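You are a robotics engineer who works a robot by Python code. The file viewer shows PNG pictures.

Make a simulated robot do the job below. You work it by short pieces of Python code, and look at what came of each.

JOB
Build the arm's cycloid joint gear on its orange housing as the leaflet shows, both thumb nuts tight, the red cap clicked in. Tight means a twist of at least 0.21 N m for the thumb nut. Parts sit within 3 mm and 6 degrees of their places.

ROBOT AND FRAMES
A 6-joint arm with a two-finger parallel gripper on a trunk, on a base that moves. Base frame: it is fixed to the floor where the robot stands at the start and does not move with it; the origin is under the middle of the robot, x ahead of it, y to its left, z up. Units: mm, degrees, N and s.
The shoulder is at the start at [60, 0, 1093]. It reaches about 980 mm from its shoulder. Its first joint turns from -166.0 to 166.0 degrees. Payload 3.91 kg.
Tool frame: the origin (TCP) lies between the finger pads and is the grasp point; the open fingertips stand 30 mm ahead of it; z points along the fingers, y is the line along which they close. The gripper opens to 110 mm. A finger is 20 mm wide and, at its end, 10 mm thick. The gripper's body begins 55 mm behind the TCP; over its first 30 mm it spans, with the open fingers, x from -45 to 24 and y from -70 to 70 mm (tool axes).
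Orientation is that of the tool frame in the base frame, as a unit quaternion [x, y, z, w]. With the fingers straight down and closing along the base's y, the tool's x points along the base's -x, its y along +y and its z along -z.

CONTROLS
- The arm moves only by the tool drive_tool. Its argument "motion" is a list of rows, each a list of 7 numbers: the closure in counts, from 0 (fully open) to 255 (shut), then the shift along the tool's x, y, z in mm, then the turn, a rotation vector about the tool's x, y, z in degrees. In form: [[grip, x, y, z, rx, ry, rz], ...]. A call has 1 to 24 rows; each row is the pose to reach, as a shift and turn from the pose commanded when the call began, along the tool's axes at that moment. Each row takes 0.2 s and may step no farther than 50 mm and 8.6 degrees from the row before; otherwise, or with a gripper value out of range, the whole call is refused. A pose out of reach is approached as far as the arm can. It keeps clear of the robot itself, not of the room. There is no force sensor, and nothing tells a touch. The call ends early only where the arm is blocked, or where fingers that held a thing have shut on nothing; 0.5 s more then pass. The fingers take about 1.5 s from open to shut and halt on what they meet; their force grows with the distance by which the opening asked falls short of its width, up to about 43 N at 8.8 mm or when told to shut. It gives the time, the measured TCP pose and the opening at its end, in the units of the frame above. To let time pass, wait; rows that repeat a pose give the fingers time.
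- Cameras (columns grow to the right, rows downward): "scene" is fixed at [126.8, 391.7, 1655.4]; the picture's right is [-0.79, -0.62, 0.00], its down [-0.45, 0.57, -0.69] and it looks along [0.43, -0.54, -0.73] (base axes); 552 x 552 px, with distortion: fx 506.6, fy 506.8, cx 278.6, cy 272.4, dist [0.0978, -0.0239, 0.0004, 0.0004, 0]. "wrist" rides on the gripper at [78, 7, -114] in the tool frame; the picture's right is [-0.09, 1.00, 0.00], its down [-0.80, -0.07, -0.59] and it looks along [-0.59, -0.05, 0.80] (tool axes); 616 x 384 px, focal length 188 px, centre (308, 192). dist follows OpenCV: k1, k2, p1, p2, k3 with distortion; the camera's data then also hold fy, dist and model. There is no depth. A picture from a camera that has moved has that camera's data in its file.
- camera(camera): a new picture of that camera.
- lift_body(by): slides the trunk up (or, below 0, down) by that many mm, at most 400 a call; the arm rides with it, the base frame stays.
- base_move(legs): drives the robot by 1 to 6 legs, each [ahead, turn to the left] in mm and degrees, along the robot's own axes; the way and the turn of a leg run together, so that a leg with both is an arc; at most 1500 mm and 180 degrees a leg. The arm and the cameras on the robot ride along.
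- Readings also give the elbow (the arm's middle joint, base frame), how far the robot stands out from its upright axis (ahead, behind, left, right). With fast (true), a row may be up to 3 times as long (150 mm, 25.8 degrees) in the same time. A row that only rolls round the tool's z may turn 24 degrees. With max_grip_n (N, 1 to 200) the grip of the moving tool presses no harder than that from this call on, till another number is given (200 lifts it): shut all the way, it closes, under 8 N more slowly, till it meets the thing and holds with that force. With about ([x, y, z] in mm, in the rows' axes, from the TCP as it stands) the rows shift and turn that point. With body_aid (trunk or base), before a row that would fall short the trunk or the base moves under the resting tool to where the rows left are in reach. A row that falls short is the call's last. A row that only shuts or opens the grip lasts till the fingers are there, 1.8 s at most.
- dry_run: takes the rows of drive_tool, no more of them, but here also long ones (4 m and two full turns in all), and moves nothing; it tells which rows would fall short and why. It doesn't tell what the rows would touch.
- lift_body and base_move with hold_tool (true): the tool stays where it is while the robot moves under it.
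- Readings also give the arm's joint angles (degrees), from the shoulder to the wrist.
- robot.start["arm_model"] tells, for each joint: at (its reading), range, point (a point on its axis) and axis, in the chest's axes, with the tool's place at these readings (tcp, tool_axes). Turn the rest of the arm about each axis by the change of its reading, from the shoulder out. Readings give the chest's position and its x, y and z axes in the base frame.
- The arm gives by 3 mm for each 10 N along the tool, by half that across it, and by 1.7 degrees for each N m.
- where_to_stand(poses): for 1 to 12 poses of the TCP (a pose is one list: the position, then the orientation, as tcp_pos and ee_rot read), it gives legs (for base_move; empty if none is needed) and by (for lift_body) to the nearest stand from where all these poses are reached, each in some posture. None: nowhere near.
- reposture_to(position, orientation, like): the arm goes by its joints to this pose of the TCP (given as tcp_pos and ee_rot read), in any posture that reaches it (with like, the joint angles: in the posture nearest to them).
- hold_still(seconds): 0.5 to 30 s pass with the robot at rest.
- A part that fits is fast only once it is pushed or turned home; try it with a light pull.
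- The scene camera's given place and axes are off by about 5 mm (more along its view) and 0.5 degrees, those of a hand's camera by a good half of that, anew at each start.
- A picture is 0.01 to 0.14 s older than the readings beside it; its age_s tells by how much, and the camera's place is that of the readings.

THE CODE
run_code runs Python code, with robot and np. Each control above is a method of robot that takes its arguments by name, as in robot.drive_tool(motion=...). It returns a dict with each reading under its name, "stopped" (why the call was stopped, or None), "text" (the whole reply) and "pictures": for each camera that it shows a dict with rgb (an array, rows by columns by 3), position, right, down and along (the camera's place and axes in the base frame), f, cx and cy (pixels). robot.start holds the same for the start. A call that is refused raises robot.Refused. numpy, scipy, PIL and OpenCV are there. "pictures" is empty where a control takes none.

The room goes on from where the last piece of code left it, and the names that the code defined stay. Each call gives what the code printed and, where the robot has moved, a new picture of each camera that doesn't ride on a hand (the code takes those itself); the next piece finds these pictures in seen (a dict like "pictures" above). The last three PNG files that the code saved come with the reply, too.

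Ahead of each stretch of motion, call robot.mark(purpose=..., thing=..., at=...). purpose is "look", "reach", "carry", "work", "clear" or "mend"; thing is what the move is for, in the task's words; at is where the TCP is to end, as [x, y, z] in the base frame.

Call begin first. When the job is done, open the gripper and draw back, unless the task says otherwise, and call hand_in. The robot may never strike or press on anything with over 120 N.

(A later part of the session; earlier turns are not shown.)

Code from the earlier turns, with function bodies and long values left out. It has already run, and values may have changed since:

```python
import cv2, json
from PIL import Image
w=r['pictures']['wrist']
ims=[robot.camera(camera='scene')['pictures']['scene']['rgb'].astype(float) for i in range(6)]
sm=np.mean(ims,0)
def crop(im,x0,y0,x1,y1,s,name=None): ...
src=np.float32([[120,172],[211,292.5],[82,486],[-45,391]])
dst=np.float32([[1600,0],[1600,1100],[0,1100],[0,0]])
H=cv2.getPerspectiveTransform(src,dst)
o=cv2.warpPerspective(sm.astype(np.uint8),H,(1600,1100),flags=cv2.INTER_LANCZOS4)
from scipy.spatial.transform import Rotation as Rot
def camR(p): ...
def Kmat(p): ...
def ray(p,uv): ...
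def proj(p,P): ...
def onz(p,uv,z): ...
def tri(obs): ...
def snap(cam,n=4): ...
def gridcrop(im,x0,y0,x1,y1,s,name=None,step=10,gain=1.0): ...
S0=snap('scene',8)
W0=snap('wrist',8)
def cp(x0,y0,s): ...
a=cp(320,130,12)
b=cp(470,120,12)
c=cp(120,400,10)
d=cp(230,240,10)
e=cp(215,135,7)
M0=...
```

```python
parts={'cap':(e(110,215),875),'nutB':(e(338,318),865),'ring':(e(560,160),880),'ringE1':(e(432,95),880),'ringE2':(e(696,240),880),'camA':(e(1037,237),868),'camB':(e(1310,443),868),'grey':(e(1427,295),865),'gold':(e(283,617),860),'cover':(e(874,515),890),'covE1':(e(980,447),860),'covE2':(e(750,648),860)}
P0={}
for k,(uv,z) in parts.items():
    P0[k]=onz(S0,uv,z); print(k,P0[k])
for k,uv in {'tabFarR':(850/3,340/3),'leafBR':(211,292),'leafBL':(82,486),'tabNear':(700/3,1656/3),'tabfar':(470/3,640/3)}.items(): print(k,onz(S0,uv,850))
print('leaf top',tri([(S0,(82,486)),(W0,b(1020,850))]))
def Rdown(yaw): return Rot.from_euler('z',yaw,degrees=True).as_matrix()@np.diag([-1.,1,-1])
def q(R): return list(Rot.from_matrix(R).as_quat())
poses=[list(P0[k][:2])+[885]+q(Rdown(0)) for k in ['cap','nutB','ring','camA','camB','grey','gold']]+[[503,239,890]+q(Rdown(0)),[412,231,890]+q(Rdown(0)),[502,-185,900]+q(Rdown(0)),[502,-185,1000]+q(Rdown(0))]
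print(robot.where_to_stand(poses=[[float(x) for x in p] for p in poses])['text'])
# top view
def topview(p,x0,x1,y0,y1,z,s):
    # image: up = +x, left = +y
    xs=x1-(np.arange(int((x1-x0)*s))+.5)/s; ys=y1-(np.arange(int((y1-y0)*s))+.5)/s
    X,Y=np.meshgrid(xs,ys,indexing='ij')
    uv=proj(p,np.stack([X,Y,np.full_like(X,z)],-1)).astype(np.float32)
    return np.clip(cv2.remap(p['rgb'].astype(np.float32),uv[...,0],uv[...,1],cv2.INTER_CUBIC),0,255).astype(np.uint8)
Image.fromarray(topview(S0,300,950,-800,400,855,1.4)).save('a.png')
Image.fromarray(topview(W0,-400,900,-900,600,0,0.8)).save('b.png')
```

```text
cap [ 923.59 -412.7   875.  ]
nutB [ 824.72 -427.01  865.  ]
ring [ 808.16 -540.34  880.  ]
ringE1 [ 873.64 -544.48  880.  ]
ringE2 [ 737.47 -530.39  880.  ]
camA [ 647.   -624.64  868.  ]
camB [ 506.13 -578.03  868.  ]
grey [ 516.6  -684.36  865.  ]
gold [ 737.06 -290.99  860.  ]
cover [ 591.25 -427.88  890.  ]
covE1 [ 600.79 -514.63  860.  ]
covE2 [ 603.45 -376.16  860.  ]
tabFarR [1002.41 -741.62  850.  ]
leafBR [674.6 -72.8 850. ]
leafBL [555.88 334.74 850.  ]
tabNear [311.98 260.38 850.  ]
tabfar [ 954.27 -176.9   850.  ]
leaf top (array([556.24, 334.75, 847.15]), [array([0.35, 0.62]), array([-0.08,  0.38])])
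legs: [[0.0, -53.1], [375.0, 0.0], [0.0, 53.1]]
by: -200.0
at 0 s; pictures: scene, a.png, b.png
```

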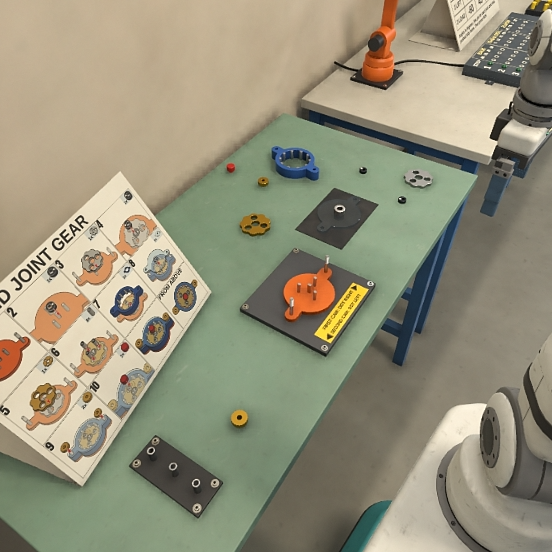

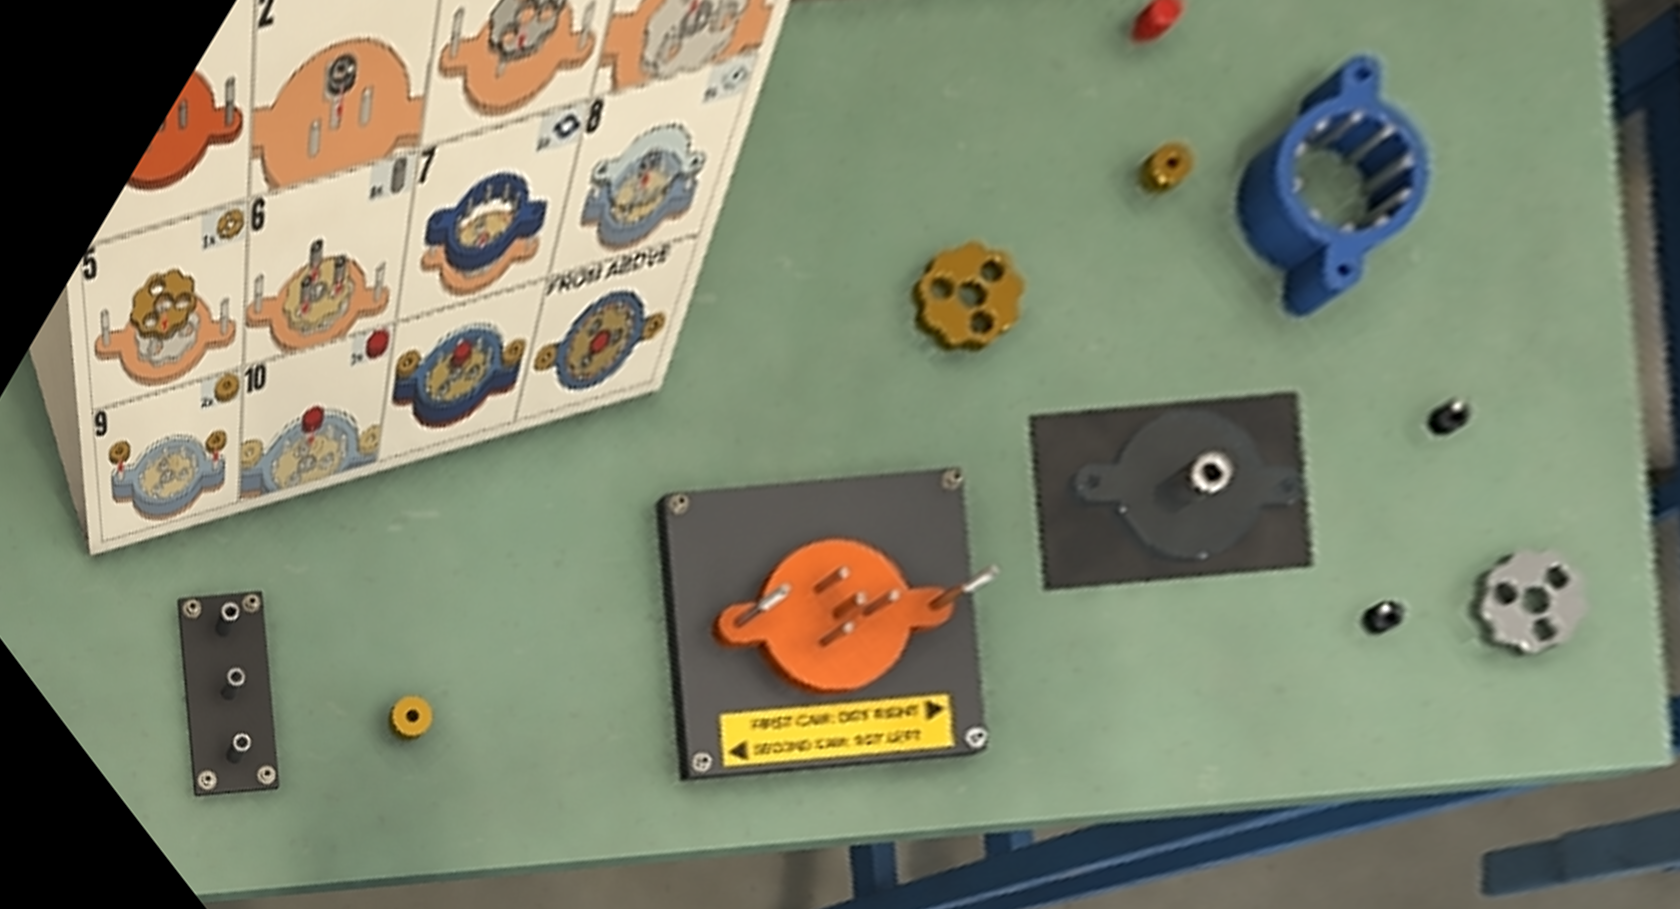

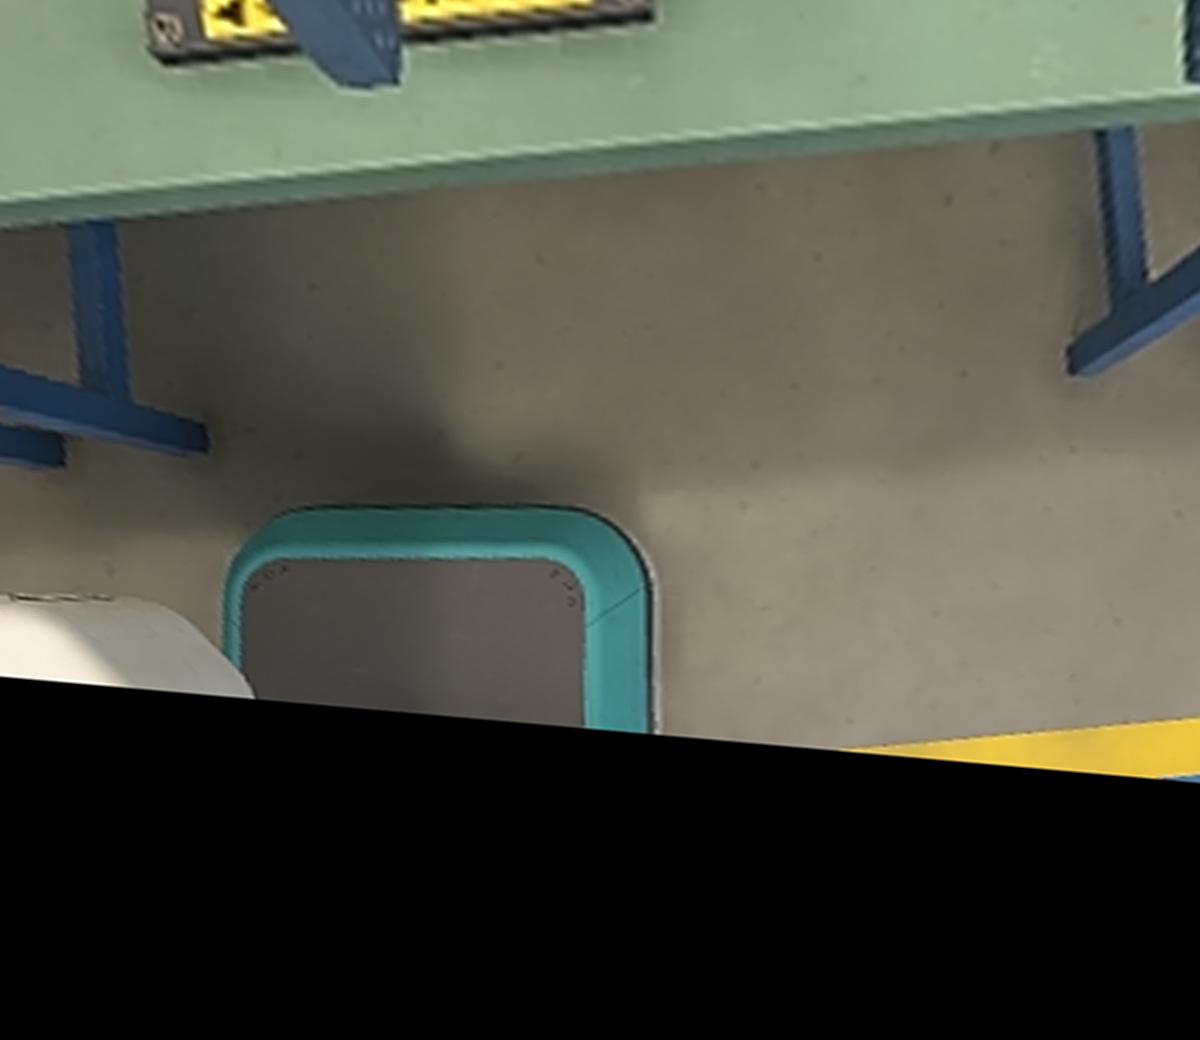

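```python
for uv in [(450,408),(484,403),(365,550)]: print(onz(S0,uv,850))
LOG=[]
def show(r):
    print({k:r[k] for k in ['stopped','time','tcp_pos','ee_rot','opening','joint angles','chest position','robot x, y, heading'] if k in r})
robot.mark(purpose='reach',thing='first cam',at=[506,-578,885])
r=robot.base_move(legs=[[118,-90],[250,0],[118,90]]); show(r)
r1=r; W1=snap('wrist',6)
if not r['stopped']:
    r=robot.lift_body(by=-100); show(r)
    r2=r; W2=snap('wrist',6)
    crop(W2['rgb'],0,0,616,384,2.5,'w.png')
print(r['text'])
```

```text
[ 167.5  -136.27  850.  ]
[ 126.8  -181.72  850.  ]
[167.75 142.67 850.  ]
{'stopped': 'stopped in leg 1: the robot was blocked; the commanded pose is now the measured one', 'time': 5.9, 'tcp_pos': [-54.9, -445.3, 1168.6], 'ee_rot': [0.44, 0.898, -0.002, -0.002], 'opening': 110.2, 'joint angles': [58.9, 0.7, 0.0, 113.4, -0.4, 65.4, -59.9], 'chest position': [62.2, -29.8, 1092.3], 'robot x, y, heading': [61.3, -25.9, -53.5]}
time: 5.9
tcp_pos: [-54.9, -445.3, 1168.6]
ee_rot: [0.44, 0.898, -0.002, -0.002]
opening: 110.2
joint angles: [58.9, 0.7, 0.0, 113.4, -0.4, 65.4, -59.9]
elbow: [84.8, -114.0, 1490.6]
trunk travel left (down, up): [-518.0, 92.0]
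robot x, y, heading: [61.3, -25.9, -53.5]
stands out: [318.0, 260.0, 263.0, 414.0]
chest position: [62.2, -29.8, 1092.3]
chest axes: [[0.5972, -0.8021, 0.0004], [0.8021, 0.5972, 0.0022], [-0.002, -0.001, 1.0]]
stopped in leg 1: the robot was blocked; the commanded pose is now the measured one
at 6 s; pictures: scene
```

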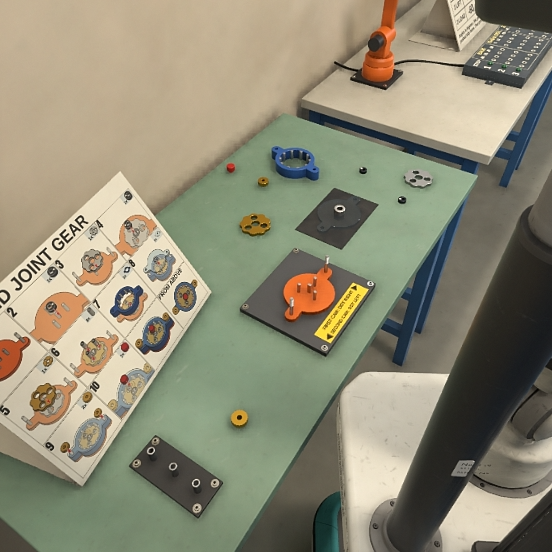

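```python
S1=snap('scene',6)
print({k:v for k,v in S1.items() if k!='rgb'})
crop(W1['rgb'],0,0,616,384,2.5,'w.png')
crop(S1['rgb'],0,0,552,552,2.5,'s.png')
for z in (800,850,880):
  for uv in [(352,373),(448,374),(339,400),(343,550),(410,525)]: print(uv,onz(S1,uv,z))
dif=np.abs(S1['rgb']-S0['rgb']).max(2)
Image.fromarray(np.clip(dif*6,0,255).astype(np.uint8)).resize((1104,1104)).save('a.png')
```

```text
{'position': array([ 126.8,  391.7, 1655.4]), 'right': array([-0.79, -0.62,  0.  ]), 'down': array([-0.45,  0.57, -0.69]), 'along': array([ 0.43, -0.54, -0.73]), 'f': 506.6, 'cx': 278.6, 'cy': 272.4, 'fy': 506.8, 'dist': array([ 0.1 , -0.02,  0.  ,  0.  ,  0.  ]), 'model': 'radial', 'age_s': 0.057}
(352, 373) [ 348.4  -119.73  800.  ]
(448, 374) [ 203.73 -233.42  800.  ]
(339, 400) [336.18 -55.49 800.  ]
(343, 550) [195.96 147.93 800.  ]
(410, 525) [134.02  53.92 800.  ]
(352, 373) [335.44 -89.84 850.  ]
(448, 374) [ 199.23 -196.88  850.  ]
(339, 400) [323.95 -29.35 850.  ]
(343, 550) [191.92 162.18 850.  ]
(410, 525) [133.6   73.66 850.  ]
(352, 373) [327.67 -71.9  880.  ]
(448, 374) [ 196.53 -174.96  880.  ]
(339, 400) [316.6  -13.66 880.  ]
(343, 550) [189.49 170.73 880.  ]
(410, 525) [133.34  85.51 880.  ]
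at 6 s; pictures: w.png, s.png, a.png
```

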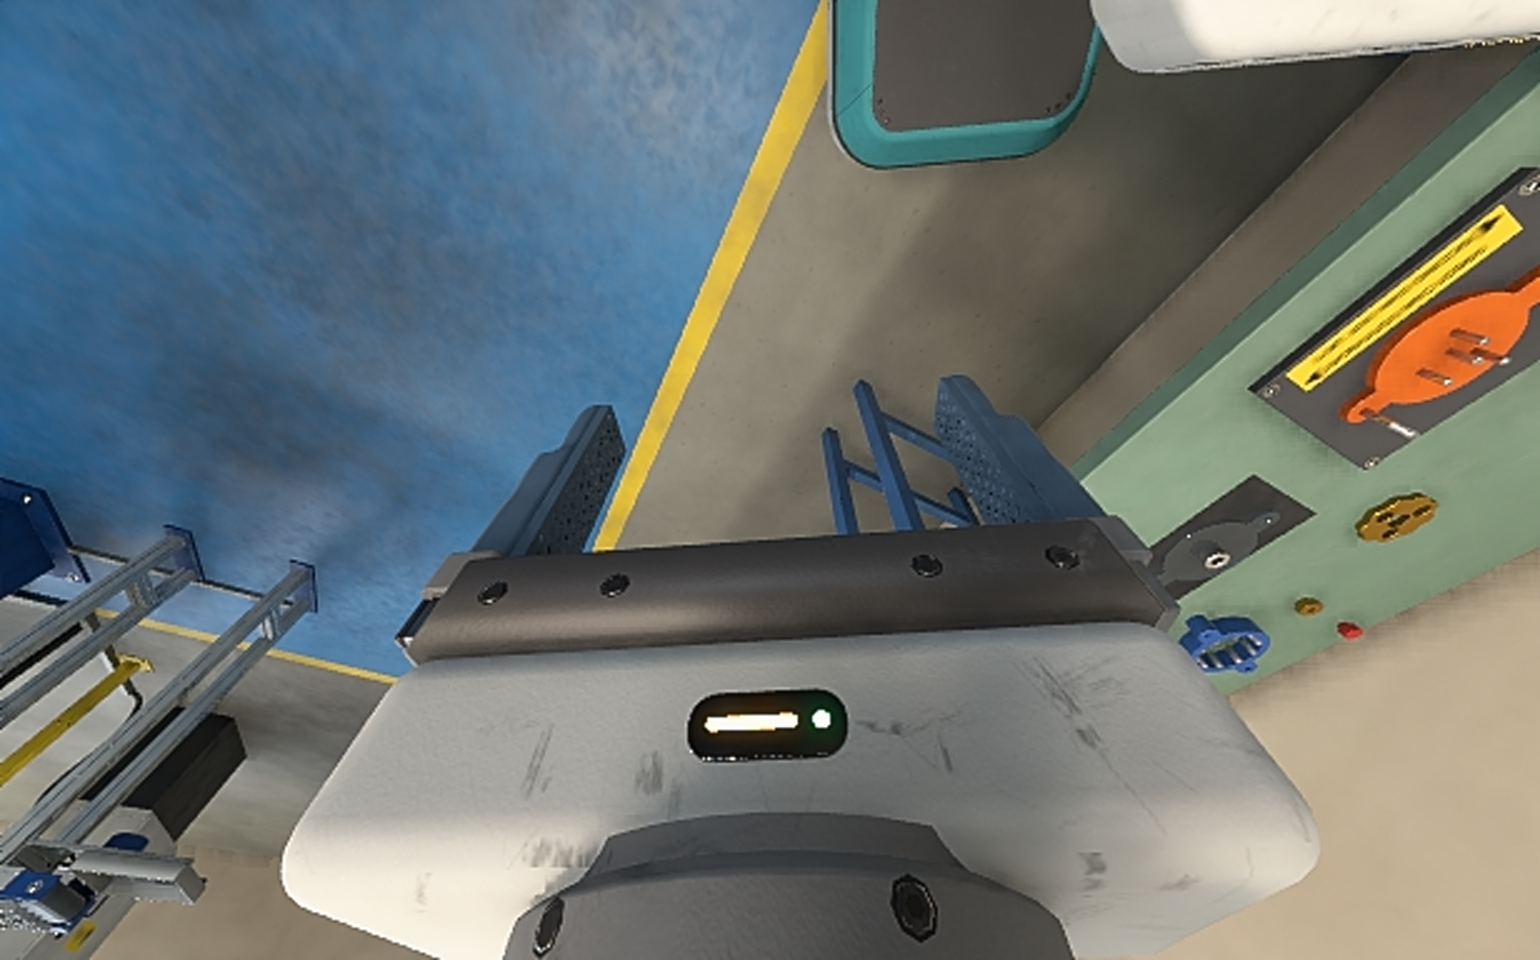

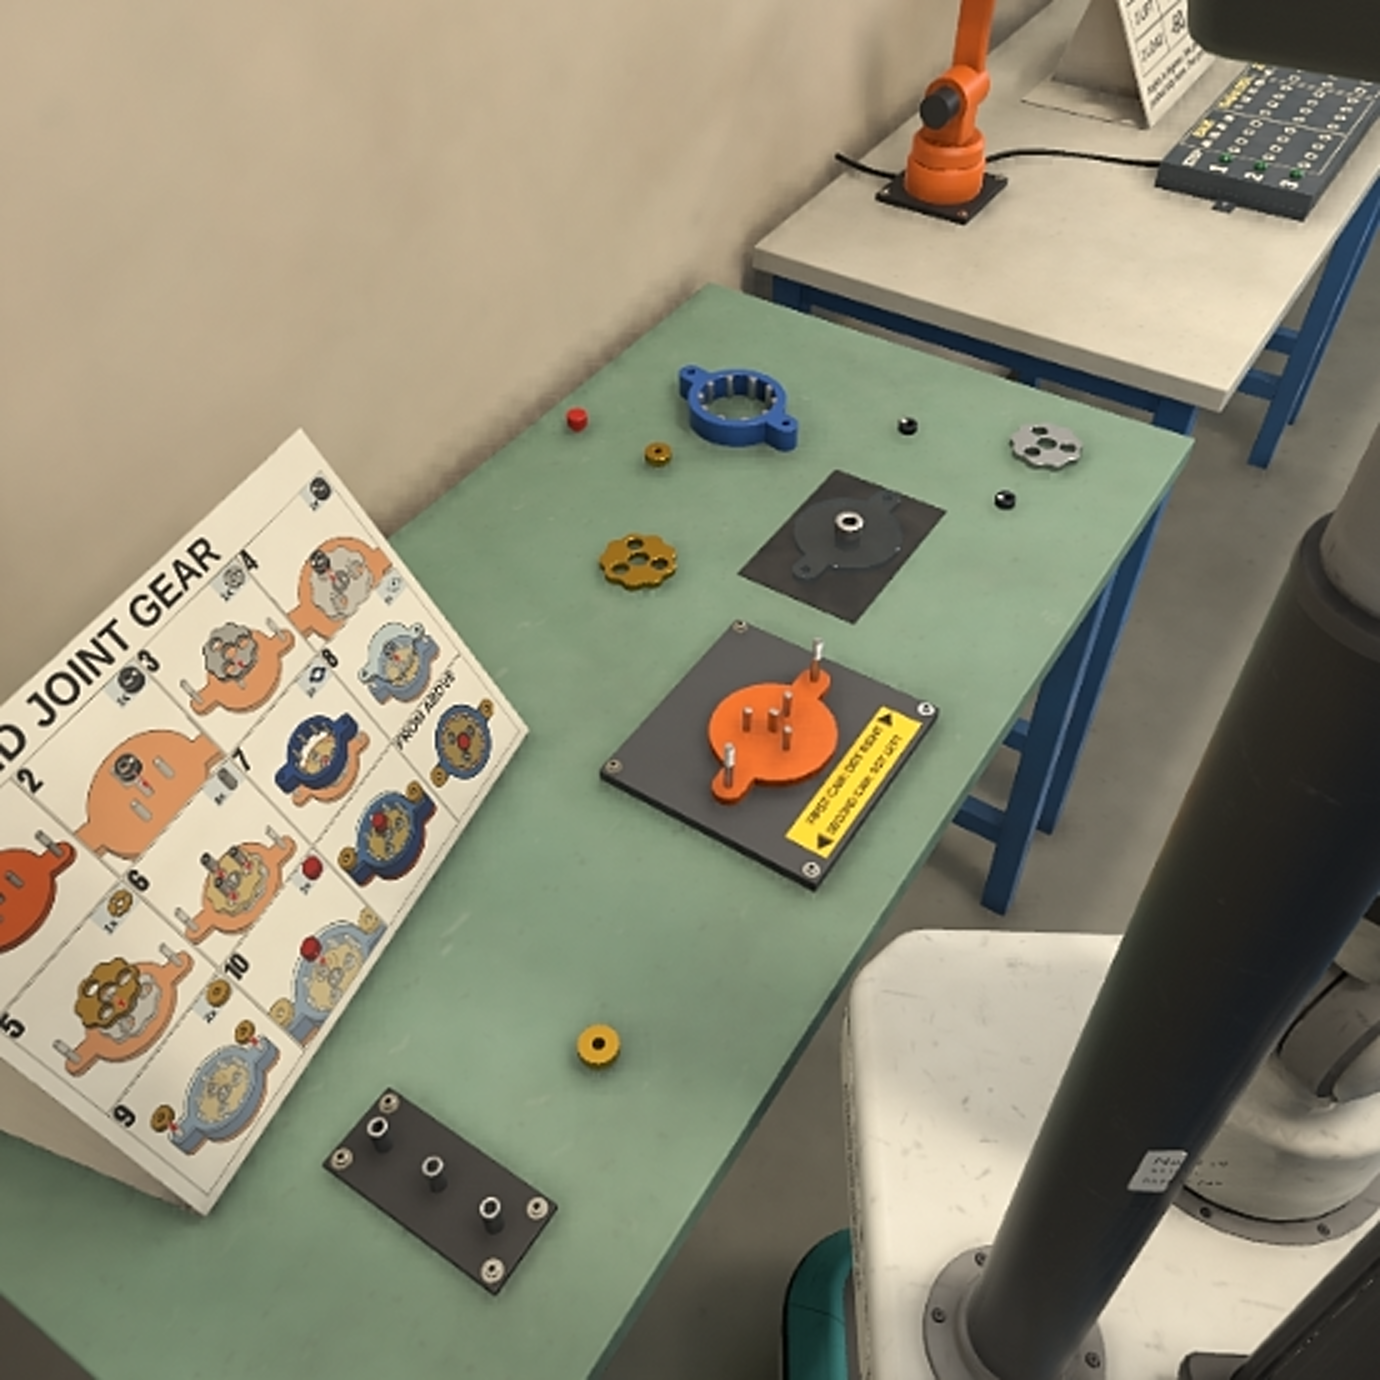

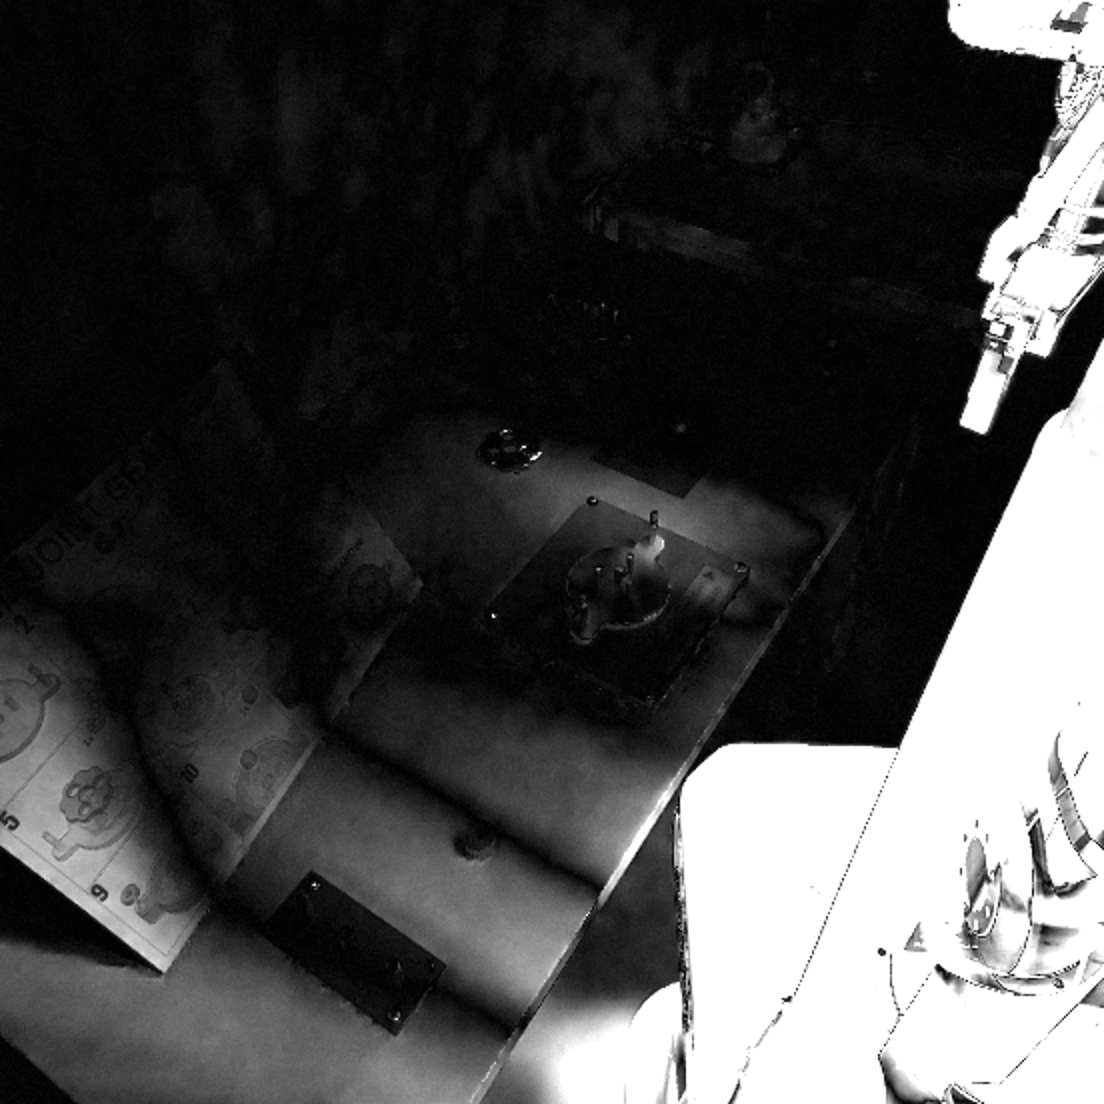

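```python
robot.mark(purpose='mend',thing='trunk clear of the table edge',at=[-97,-389,1168])
r=robot.base_move(legs=[[-80,0]]); show(r)
if not r['stopped']:
    x,y,h=r['robot x, y, heading']
    robot.mark(purpose='reach',thing='first cam',at=[506,-578,885])
    r=robot.base_move(legs=[[0,-90-h],[y+310,0],[148,94]]); show(r)
```

```text
{'stopped': None, 'time': 7.5, 'tcp_pos': [-97.5, -381.2, 1170.7], 'ee_rot': [0.437, 0.899, -0.004, -0.003], 'opening': 110.2, 'joint angles': [58.8, 0.7, 0.0, 113.5, -0.4, 65.3, -59.8], 'chest position': [14.8, 36.0, 1092.9], 'robot x, y, heading': [15.9, 32.7, -52.9]}
{'stopped': None, 'time': 16.5, 'tcp_pos': [392.3, -726.8, 1170.3], 'ee_rot': [-0.041, 0.999, -0.005, 0.001], 'opening': 110.2, 'joint angles': [58.9, 0.7, 0.0, 113.6, -0.3, 65.3, -60.0], 'chest position': [108.2, -403.6, 1092.7], 'robot x, y, heading': [109.6, -402.0, 3.5]}
at 16 s; pictures: scene
```

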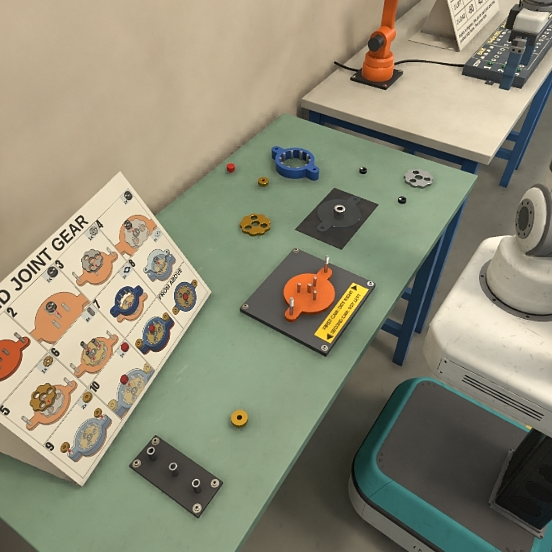

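```python
S2=seen['scene']
pts=[onz(S2,uv,925) for uv in [(443,288),(487,238)]]
print(pts,[333.5-0.0825*p[1]-p[0] for p in pts])
W2=snap('wrist',6); r2=r
if min(333.5-0.0825*p[1]-p[0] for p in pts)>70:
    r=robot.base_move(legs=[[40,0]]); show(r)
    W3=snap('wrist',6); r3=r
    if not r['stopped']:
        r=robot.lift_body(by=-100); show(r)
        W4=snap('wrist',6); r4=r
        crop(W4['rgb'],0,0,616,384,2.5,'w.png')
        print(r['text'])
```

```text
[array([ 282.5 , -312.09,  925.  ]), array([ 274.36, -496.22,  925.  ])] [np.float64(76.74855539772261), np.float64(100.08003645537786)]
{'stopped': None, 'time': 17.6, 'tcp_pos': [434.7, -721.3, 1169.9], 'ee_rot': [-0.043, 0.999, -0.006, -0.002], 'opening': 110.2, 'joint angles': [58.9, 0.7, 0.0, 113.6, -0.3, 65.3, -60.0], 'chest position': [148.7, -399.6, 1092.4], 'robot x, y, heading': [151.8, -399.5, 3.3]}
{'stopped': None, 'time': 19.4, 'tcp_pos': [434.1, -721.9, 1070.1], 'ee_rot': [-0.043, 0.999, -0.005, -0.001], 'opening': 110.2, 'joint angles': [58.9, 0.7, 0.0, 113.5, -0.3, 65.4, -60.0], 'chest position': [146.9, -399.5, 992.7], 'robot x, y, heading': [151.8, -399.5, 3.2]}
time: 19.4
tcp_pos: [434.1, -721.9, 1070.1]
ee_rot: [-0.043, 0.999, -0.005, -0.001]
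opening: 110.2
joint angles: [58.9, 0.7, 0.0, 113.5, -0.3, 65.4, -60.0]
elbow: [229.3, -428.8, 1393.9]
trunk travel left (down, up): [-418.0, 192.0]
robot x, y, heading: [151.8, -399.5, 3.2]
stands out: [318.0, 260.0, 263.0, 411.0]
chest position: [146.9, -399.5, 992.7]
chest axes: [[0.998, 0.0636, 0.0], [-0.0636, 0.998, 0.0001], [0.0, -0.0001, 1.0]]
at 19 s; pictures: scene, w.png
```

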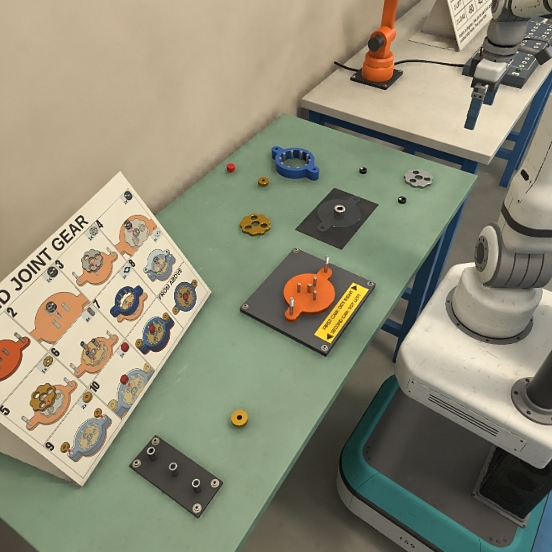

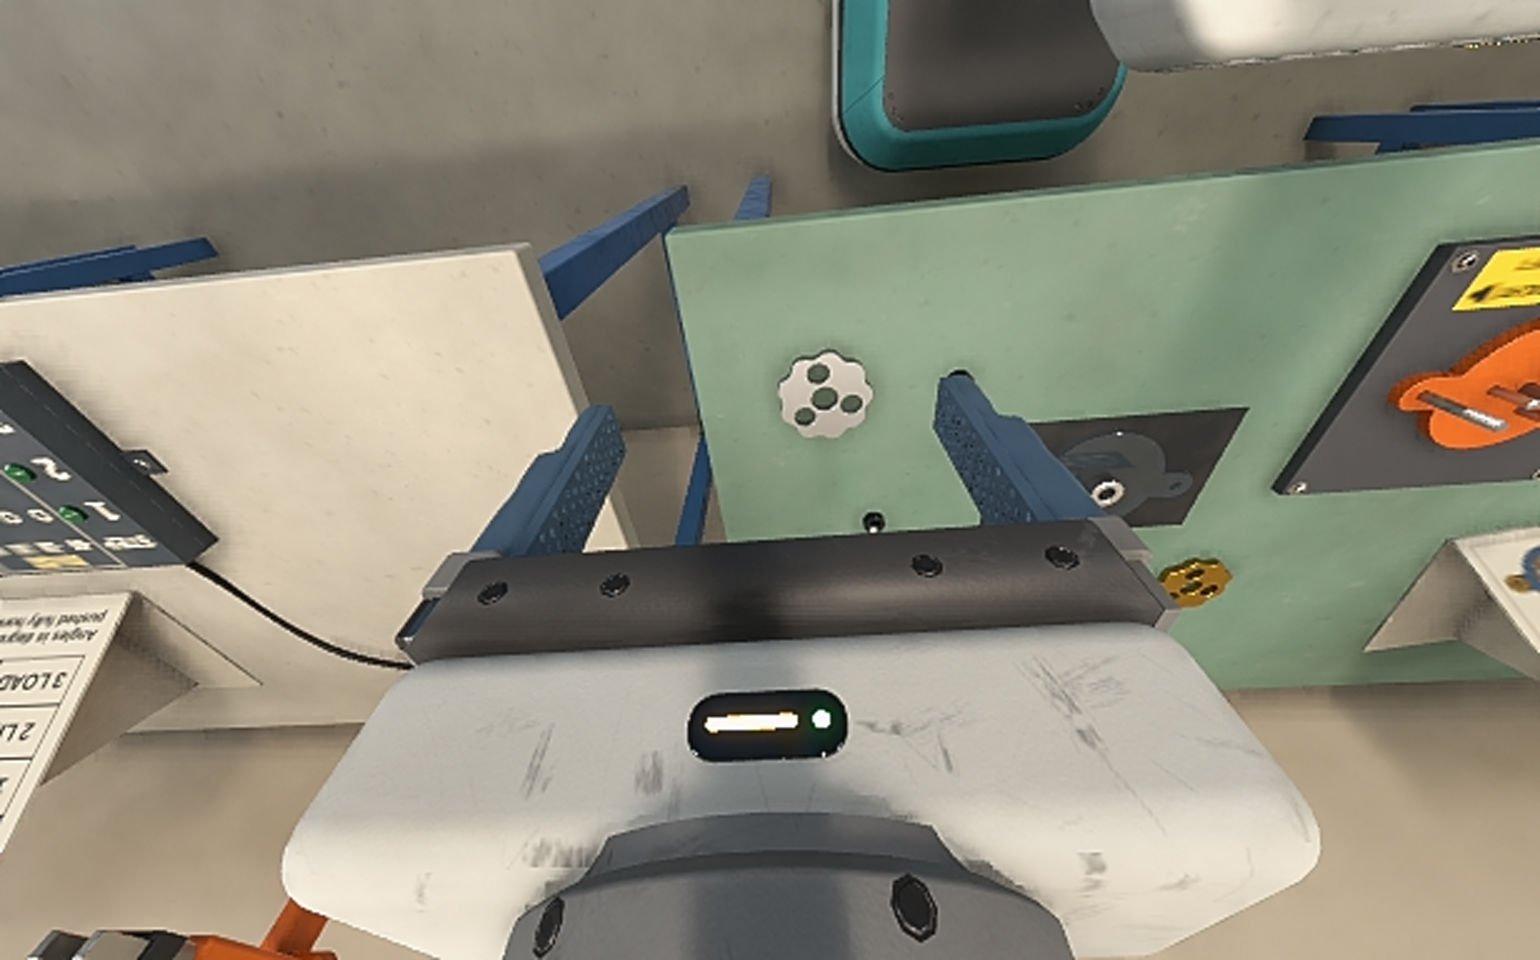

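```python
np.set_printoptions(precision=4,suppress=True,linewidth=160)
for rr,ww in [(robot.start,W0),(r1,W1),(r2,W2),(r3,W3),(r4,W4)]:
    R=Rot.from_quat(rr['ee_rot']).as_matrix()
    print(R.T@(ww['position']-np.array(rr['tcp_pos'])),Rot.from_matrix(R.T@camR(ww)).as_euler('ZYZ',degrees=True))
rc=robot.camera(camera='wrist'); print({k:v for k,v in rc.items() if k!='pictures'}); print({k:v for k,v in rc['pictures']['wrist'].items() if k!='rgb'}, W4['position'])
np.set_printoptions(precision=2,suppress=True,linewidth=160)
gridcrop(W4['rgb'],190,120,430,240,7,'a.png')
crop(W3['rgb'],0,0,616,384,2.5,'b.png')
crop(W2['rgb'],0,0,616,384,2.5,'c.png')
```

```text
[  77.1    6.8 -113.6] [-174.8129   36.5117  -90.1676]
[  76.8163    8.3014 -114.5055] [-175.0125   36.4685  -90.0616]
[  77.3268    6.8355 -113.4976] [-174.8164   36.3378  -89.9471]
[  77.7971    6.8265 -113.6387] [-175.0974   36.6979  -89.8215]
[  77.0307    6.1967 -113.5802] [-174.8349   36.5513  -90.0173]
{'stopped': None, 'text': 'taken', 'taken': ''}
{'position': array([ 357. , -721.2, 1183.8]), 'right': array([ 0.0039,  1.    , -0.0103]), 'down': array([0.8043, 0.003 , 0.5943]), 'along': array([ 0.5943, -0.0105, -0.8042]), 'f': 187.8, 'cx': 308.0, 'cy': 192.0, 'age_s': 0.054} [ 357.  -721.2 1183.8]
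at 19 s; pictures: a.png, b.png, c.png
```

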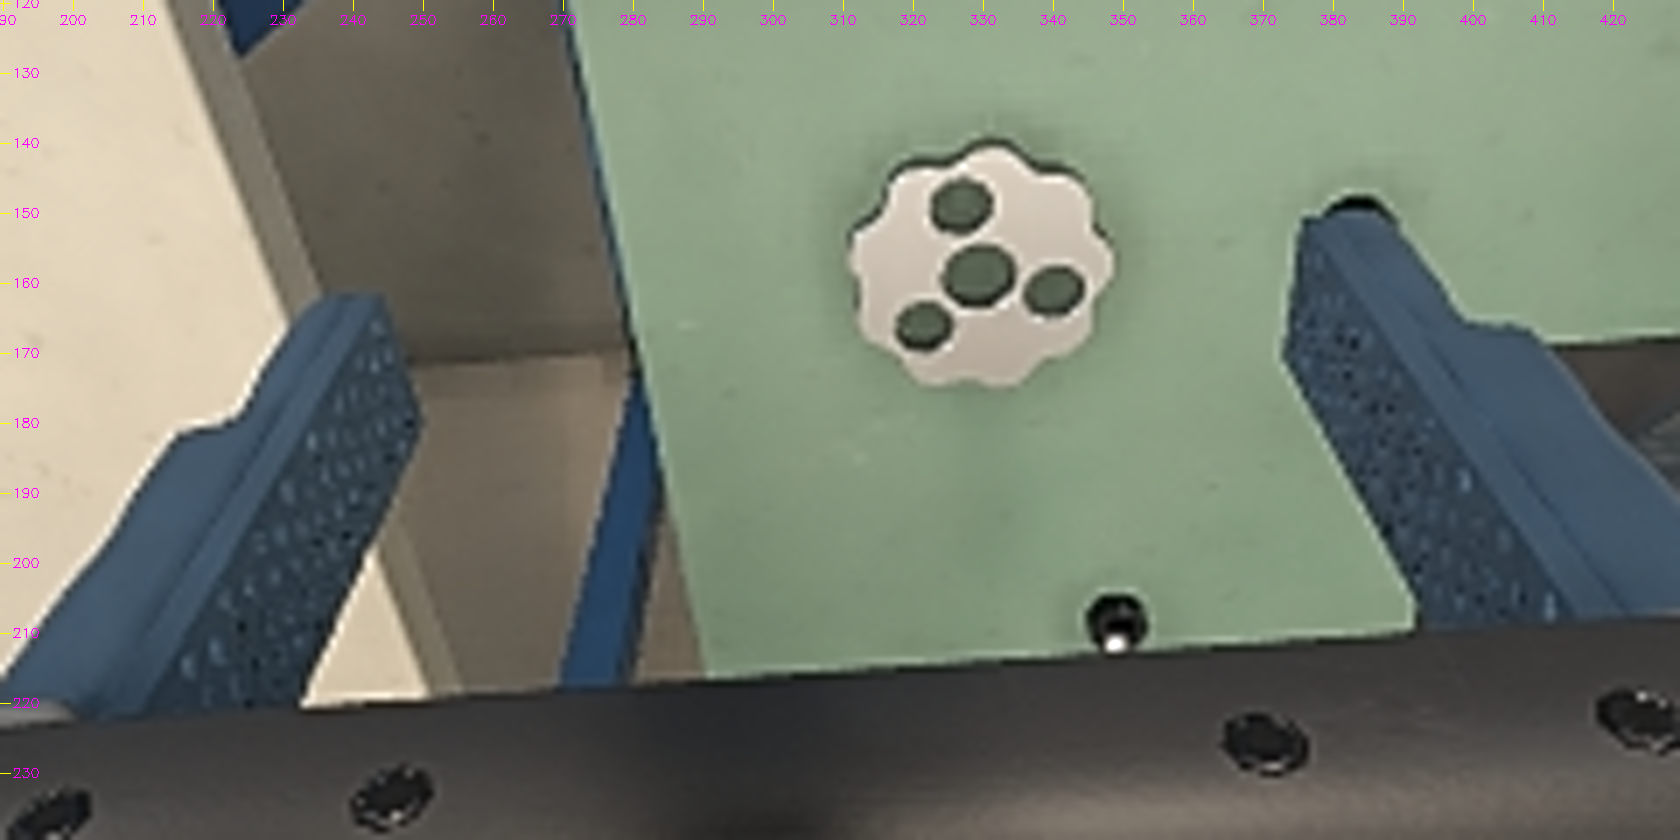

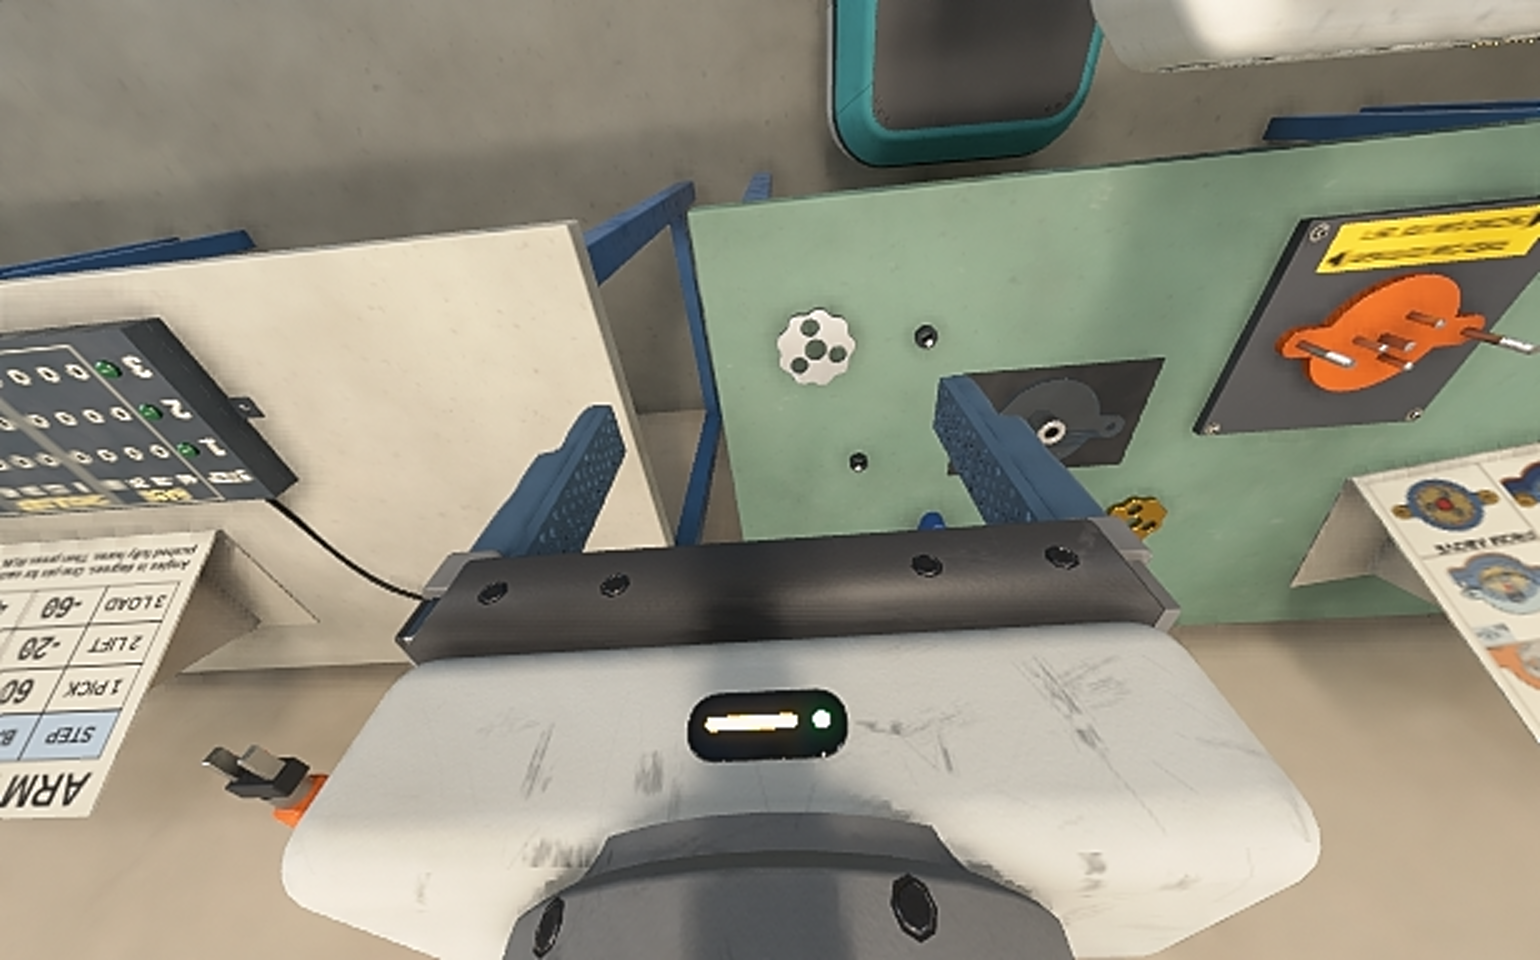

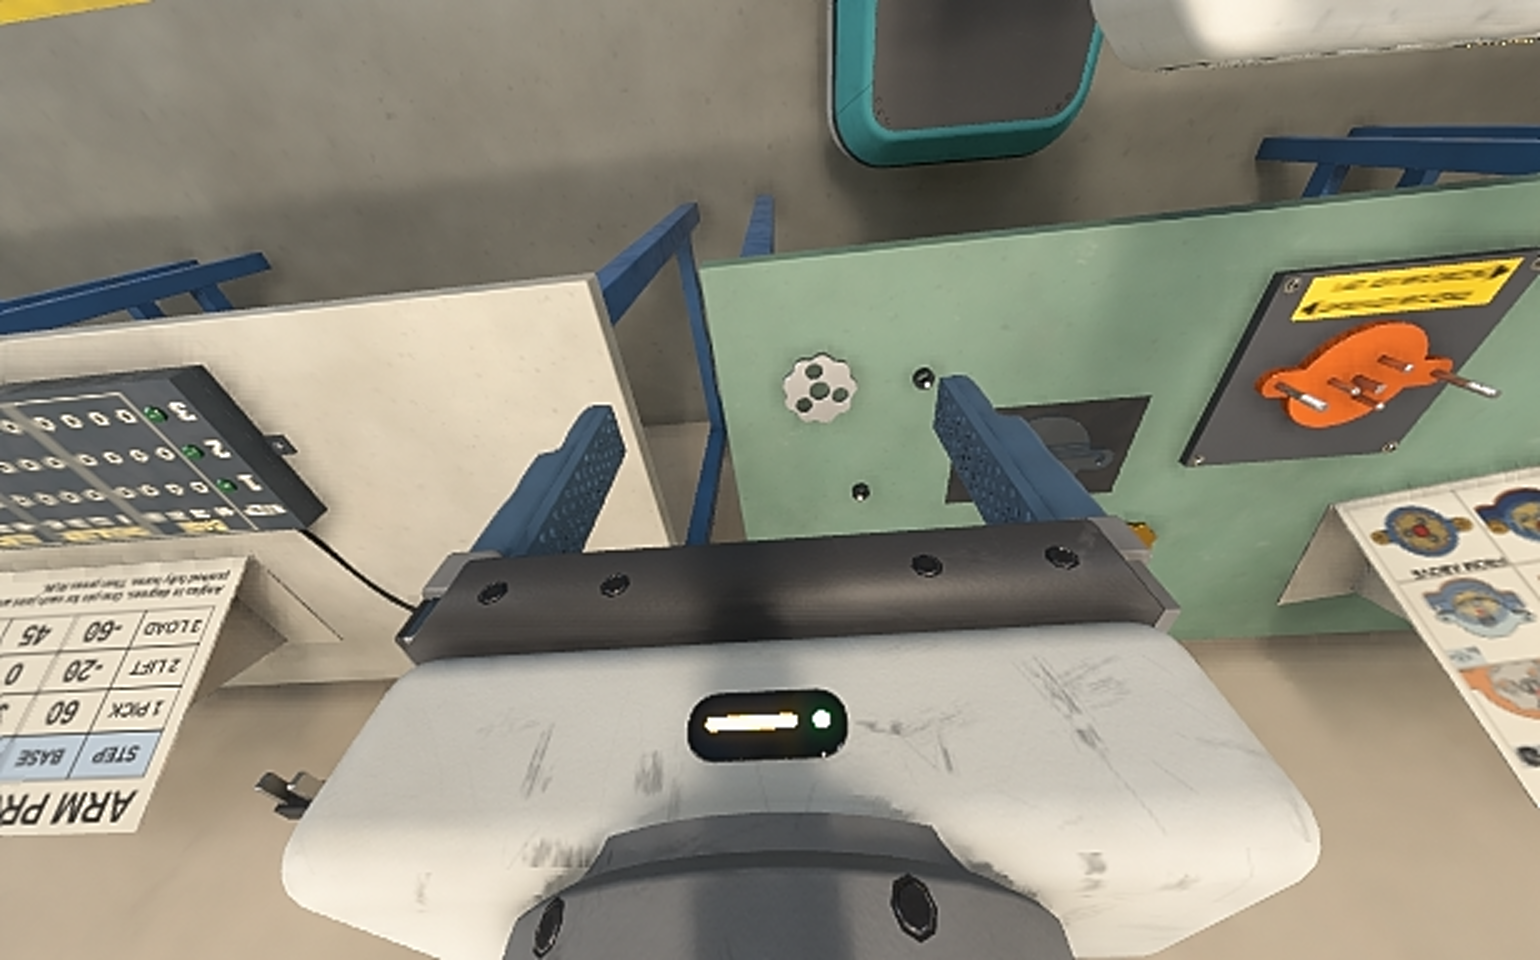

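```python
np.set_printoptions(precision=4,suppress=True,linewidth=160)
for ww in (W2,W3,W4): print(ww['position'],ww['right'],ww['along'])
np.set_printoptions(precision=2,suppress=True,linewidth=160)
Rm=Rot.from_euler('ZYZ',[-175,36.5,-90],degrees=True).as_matrix(); tm=np.array([77.5,6.8,-113.7])
TC={'position':tm,'right':Rm[:,0],'down':Rm[:,1],'along':Rm[:,2],'f':187.8,'cx':307.5,'cy':191.5}
print(proj(TC,[[10,-55.1,30],[-10,-55.1,30],[10,55.1,30],[-10,55.1,30],[10,65.1,30],[10,-65.1,30]]))
gridcrop(W2['rgb'],440,90,616,200,9,'a.png')
gridcrop(W3['rgb'],440,70,616,190,9,'b.png')
gridcrop(W4['rgb'],460,85,616,215,9,'c.png')
```

```text
[ 314.4 -725.2 1283.6] [ 0.0092  0.9999 -0.0093] [ 0.5945 -0.013  -0.804 ]
[ 357.  -719.8 1283.8] [ 0.002   1.     -0.0103] [ 0.5948 -0.0095 -0.8038]
[ 357.  -721.2 1183.8] [ 0.0039  1.     -0.0103] [ 0.5943 -0.0105 -0.8042]
[[241.5  159.45]
 [248.   179.31]
 [373.78 148.78]
 [371.   170.1 ]
 [386.27 147.77]
 [229.97 160.38]]
at 19 s; pictures: a.png, b.png, c.png
```

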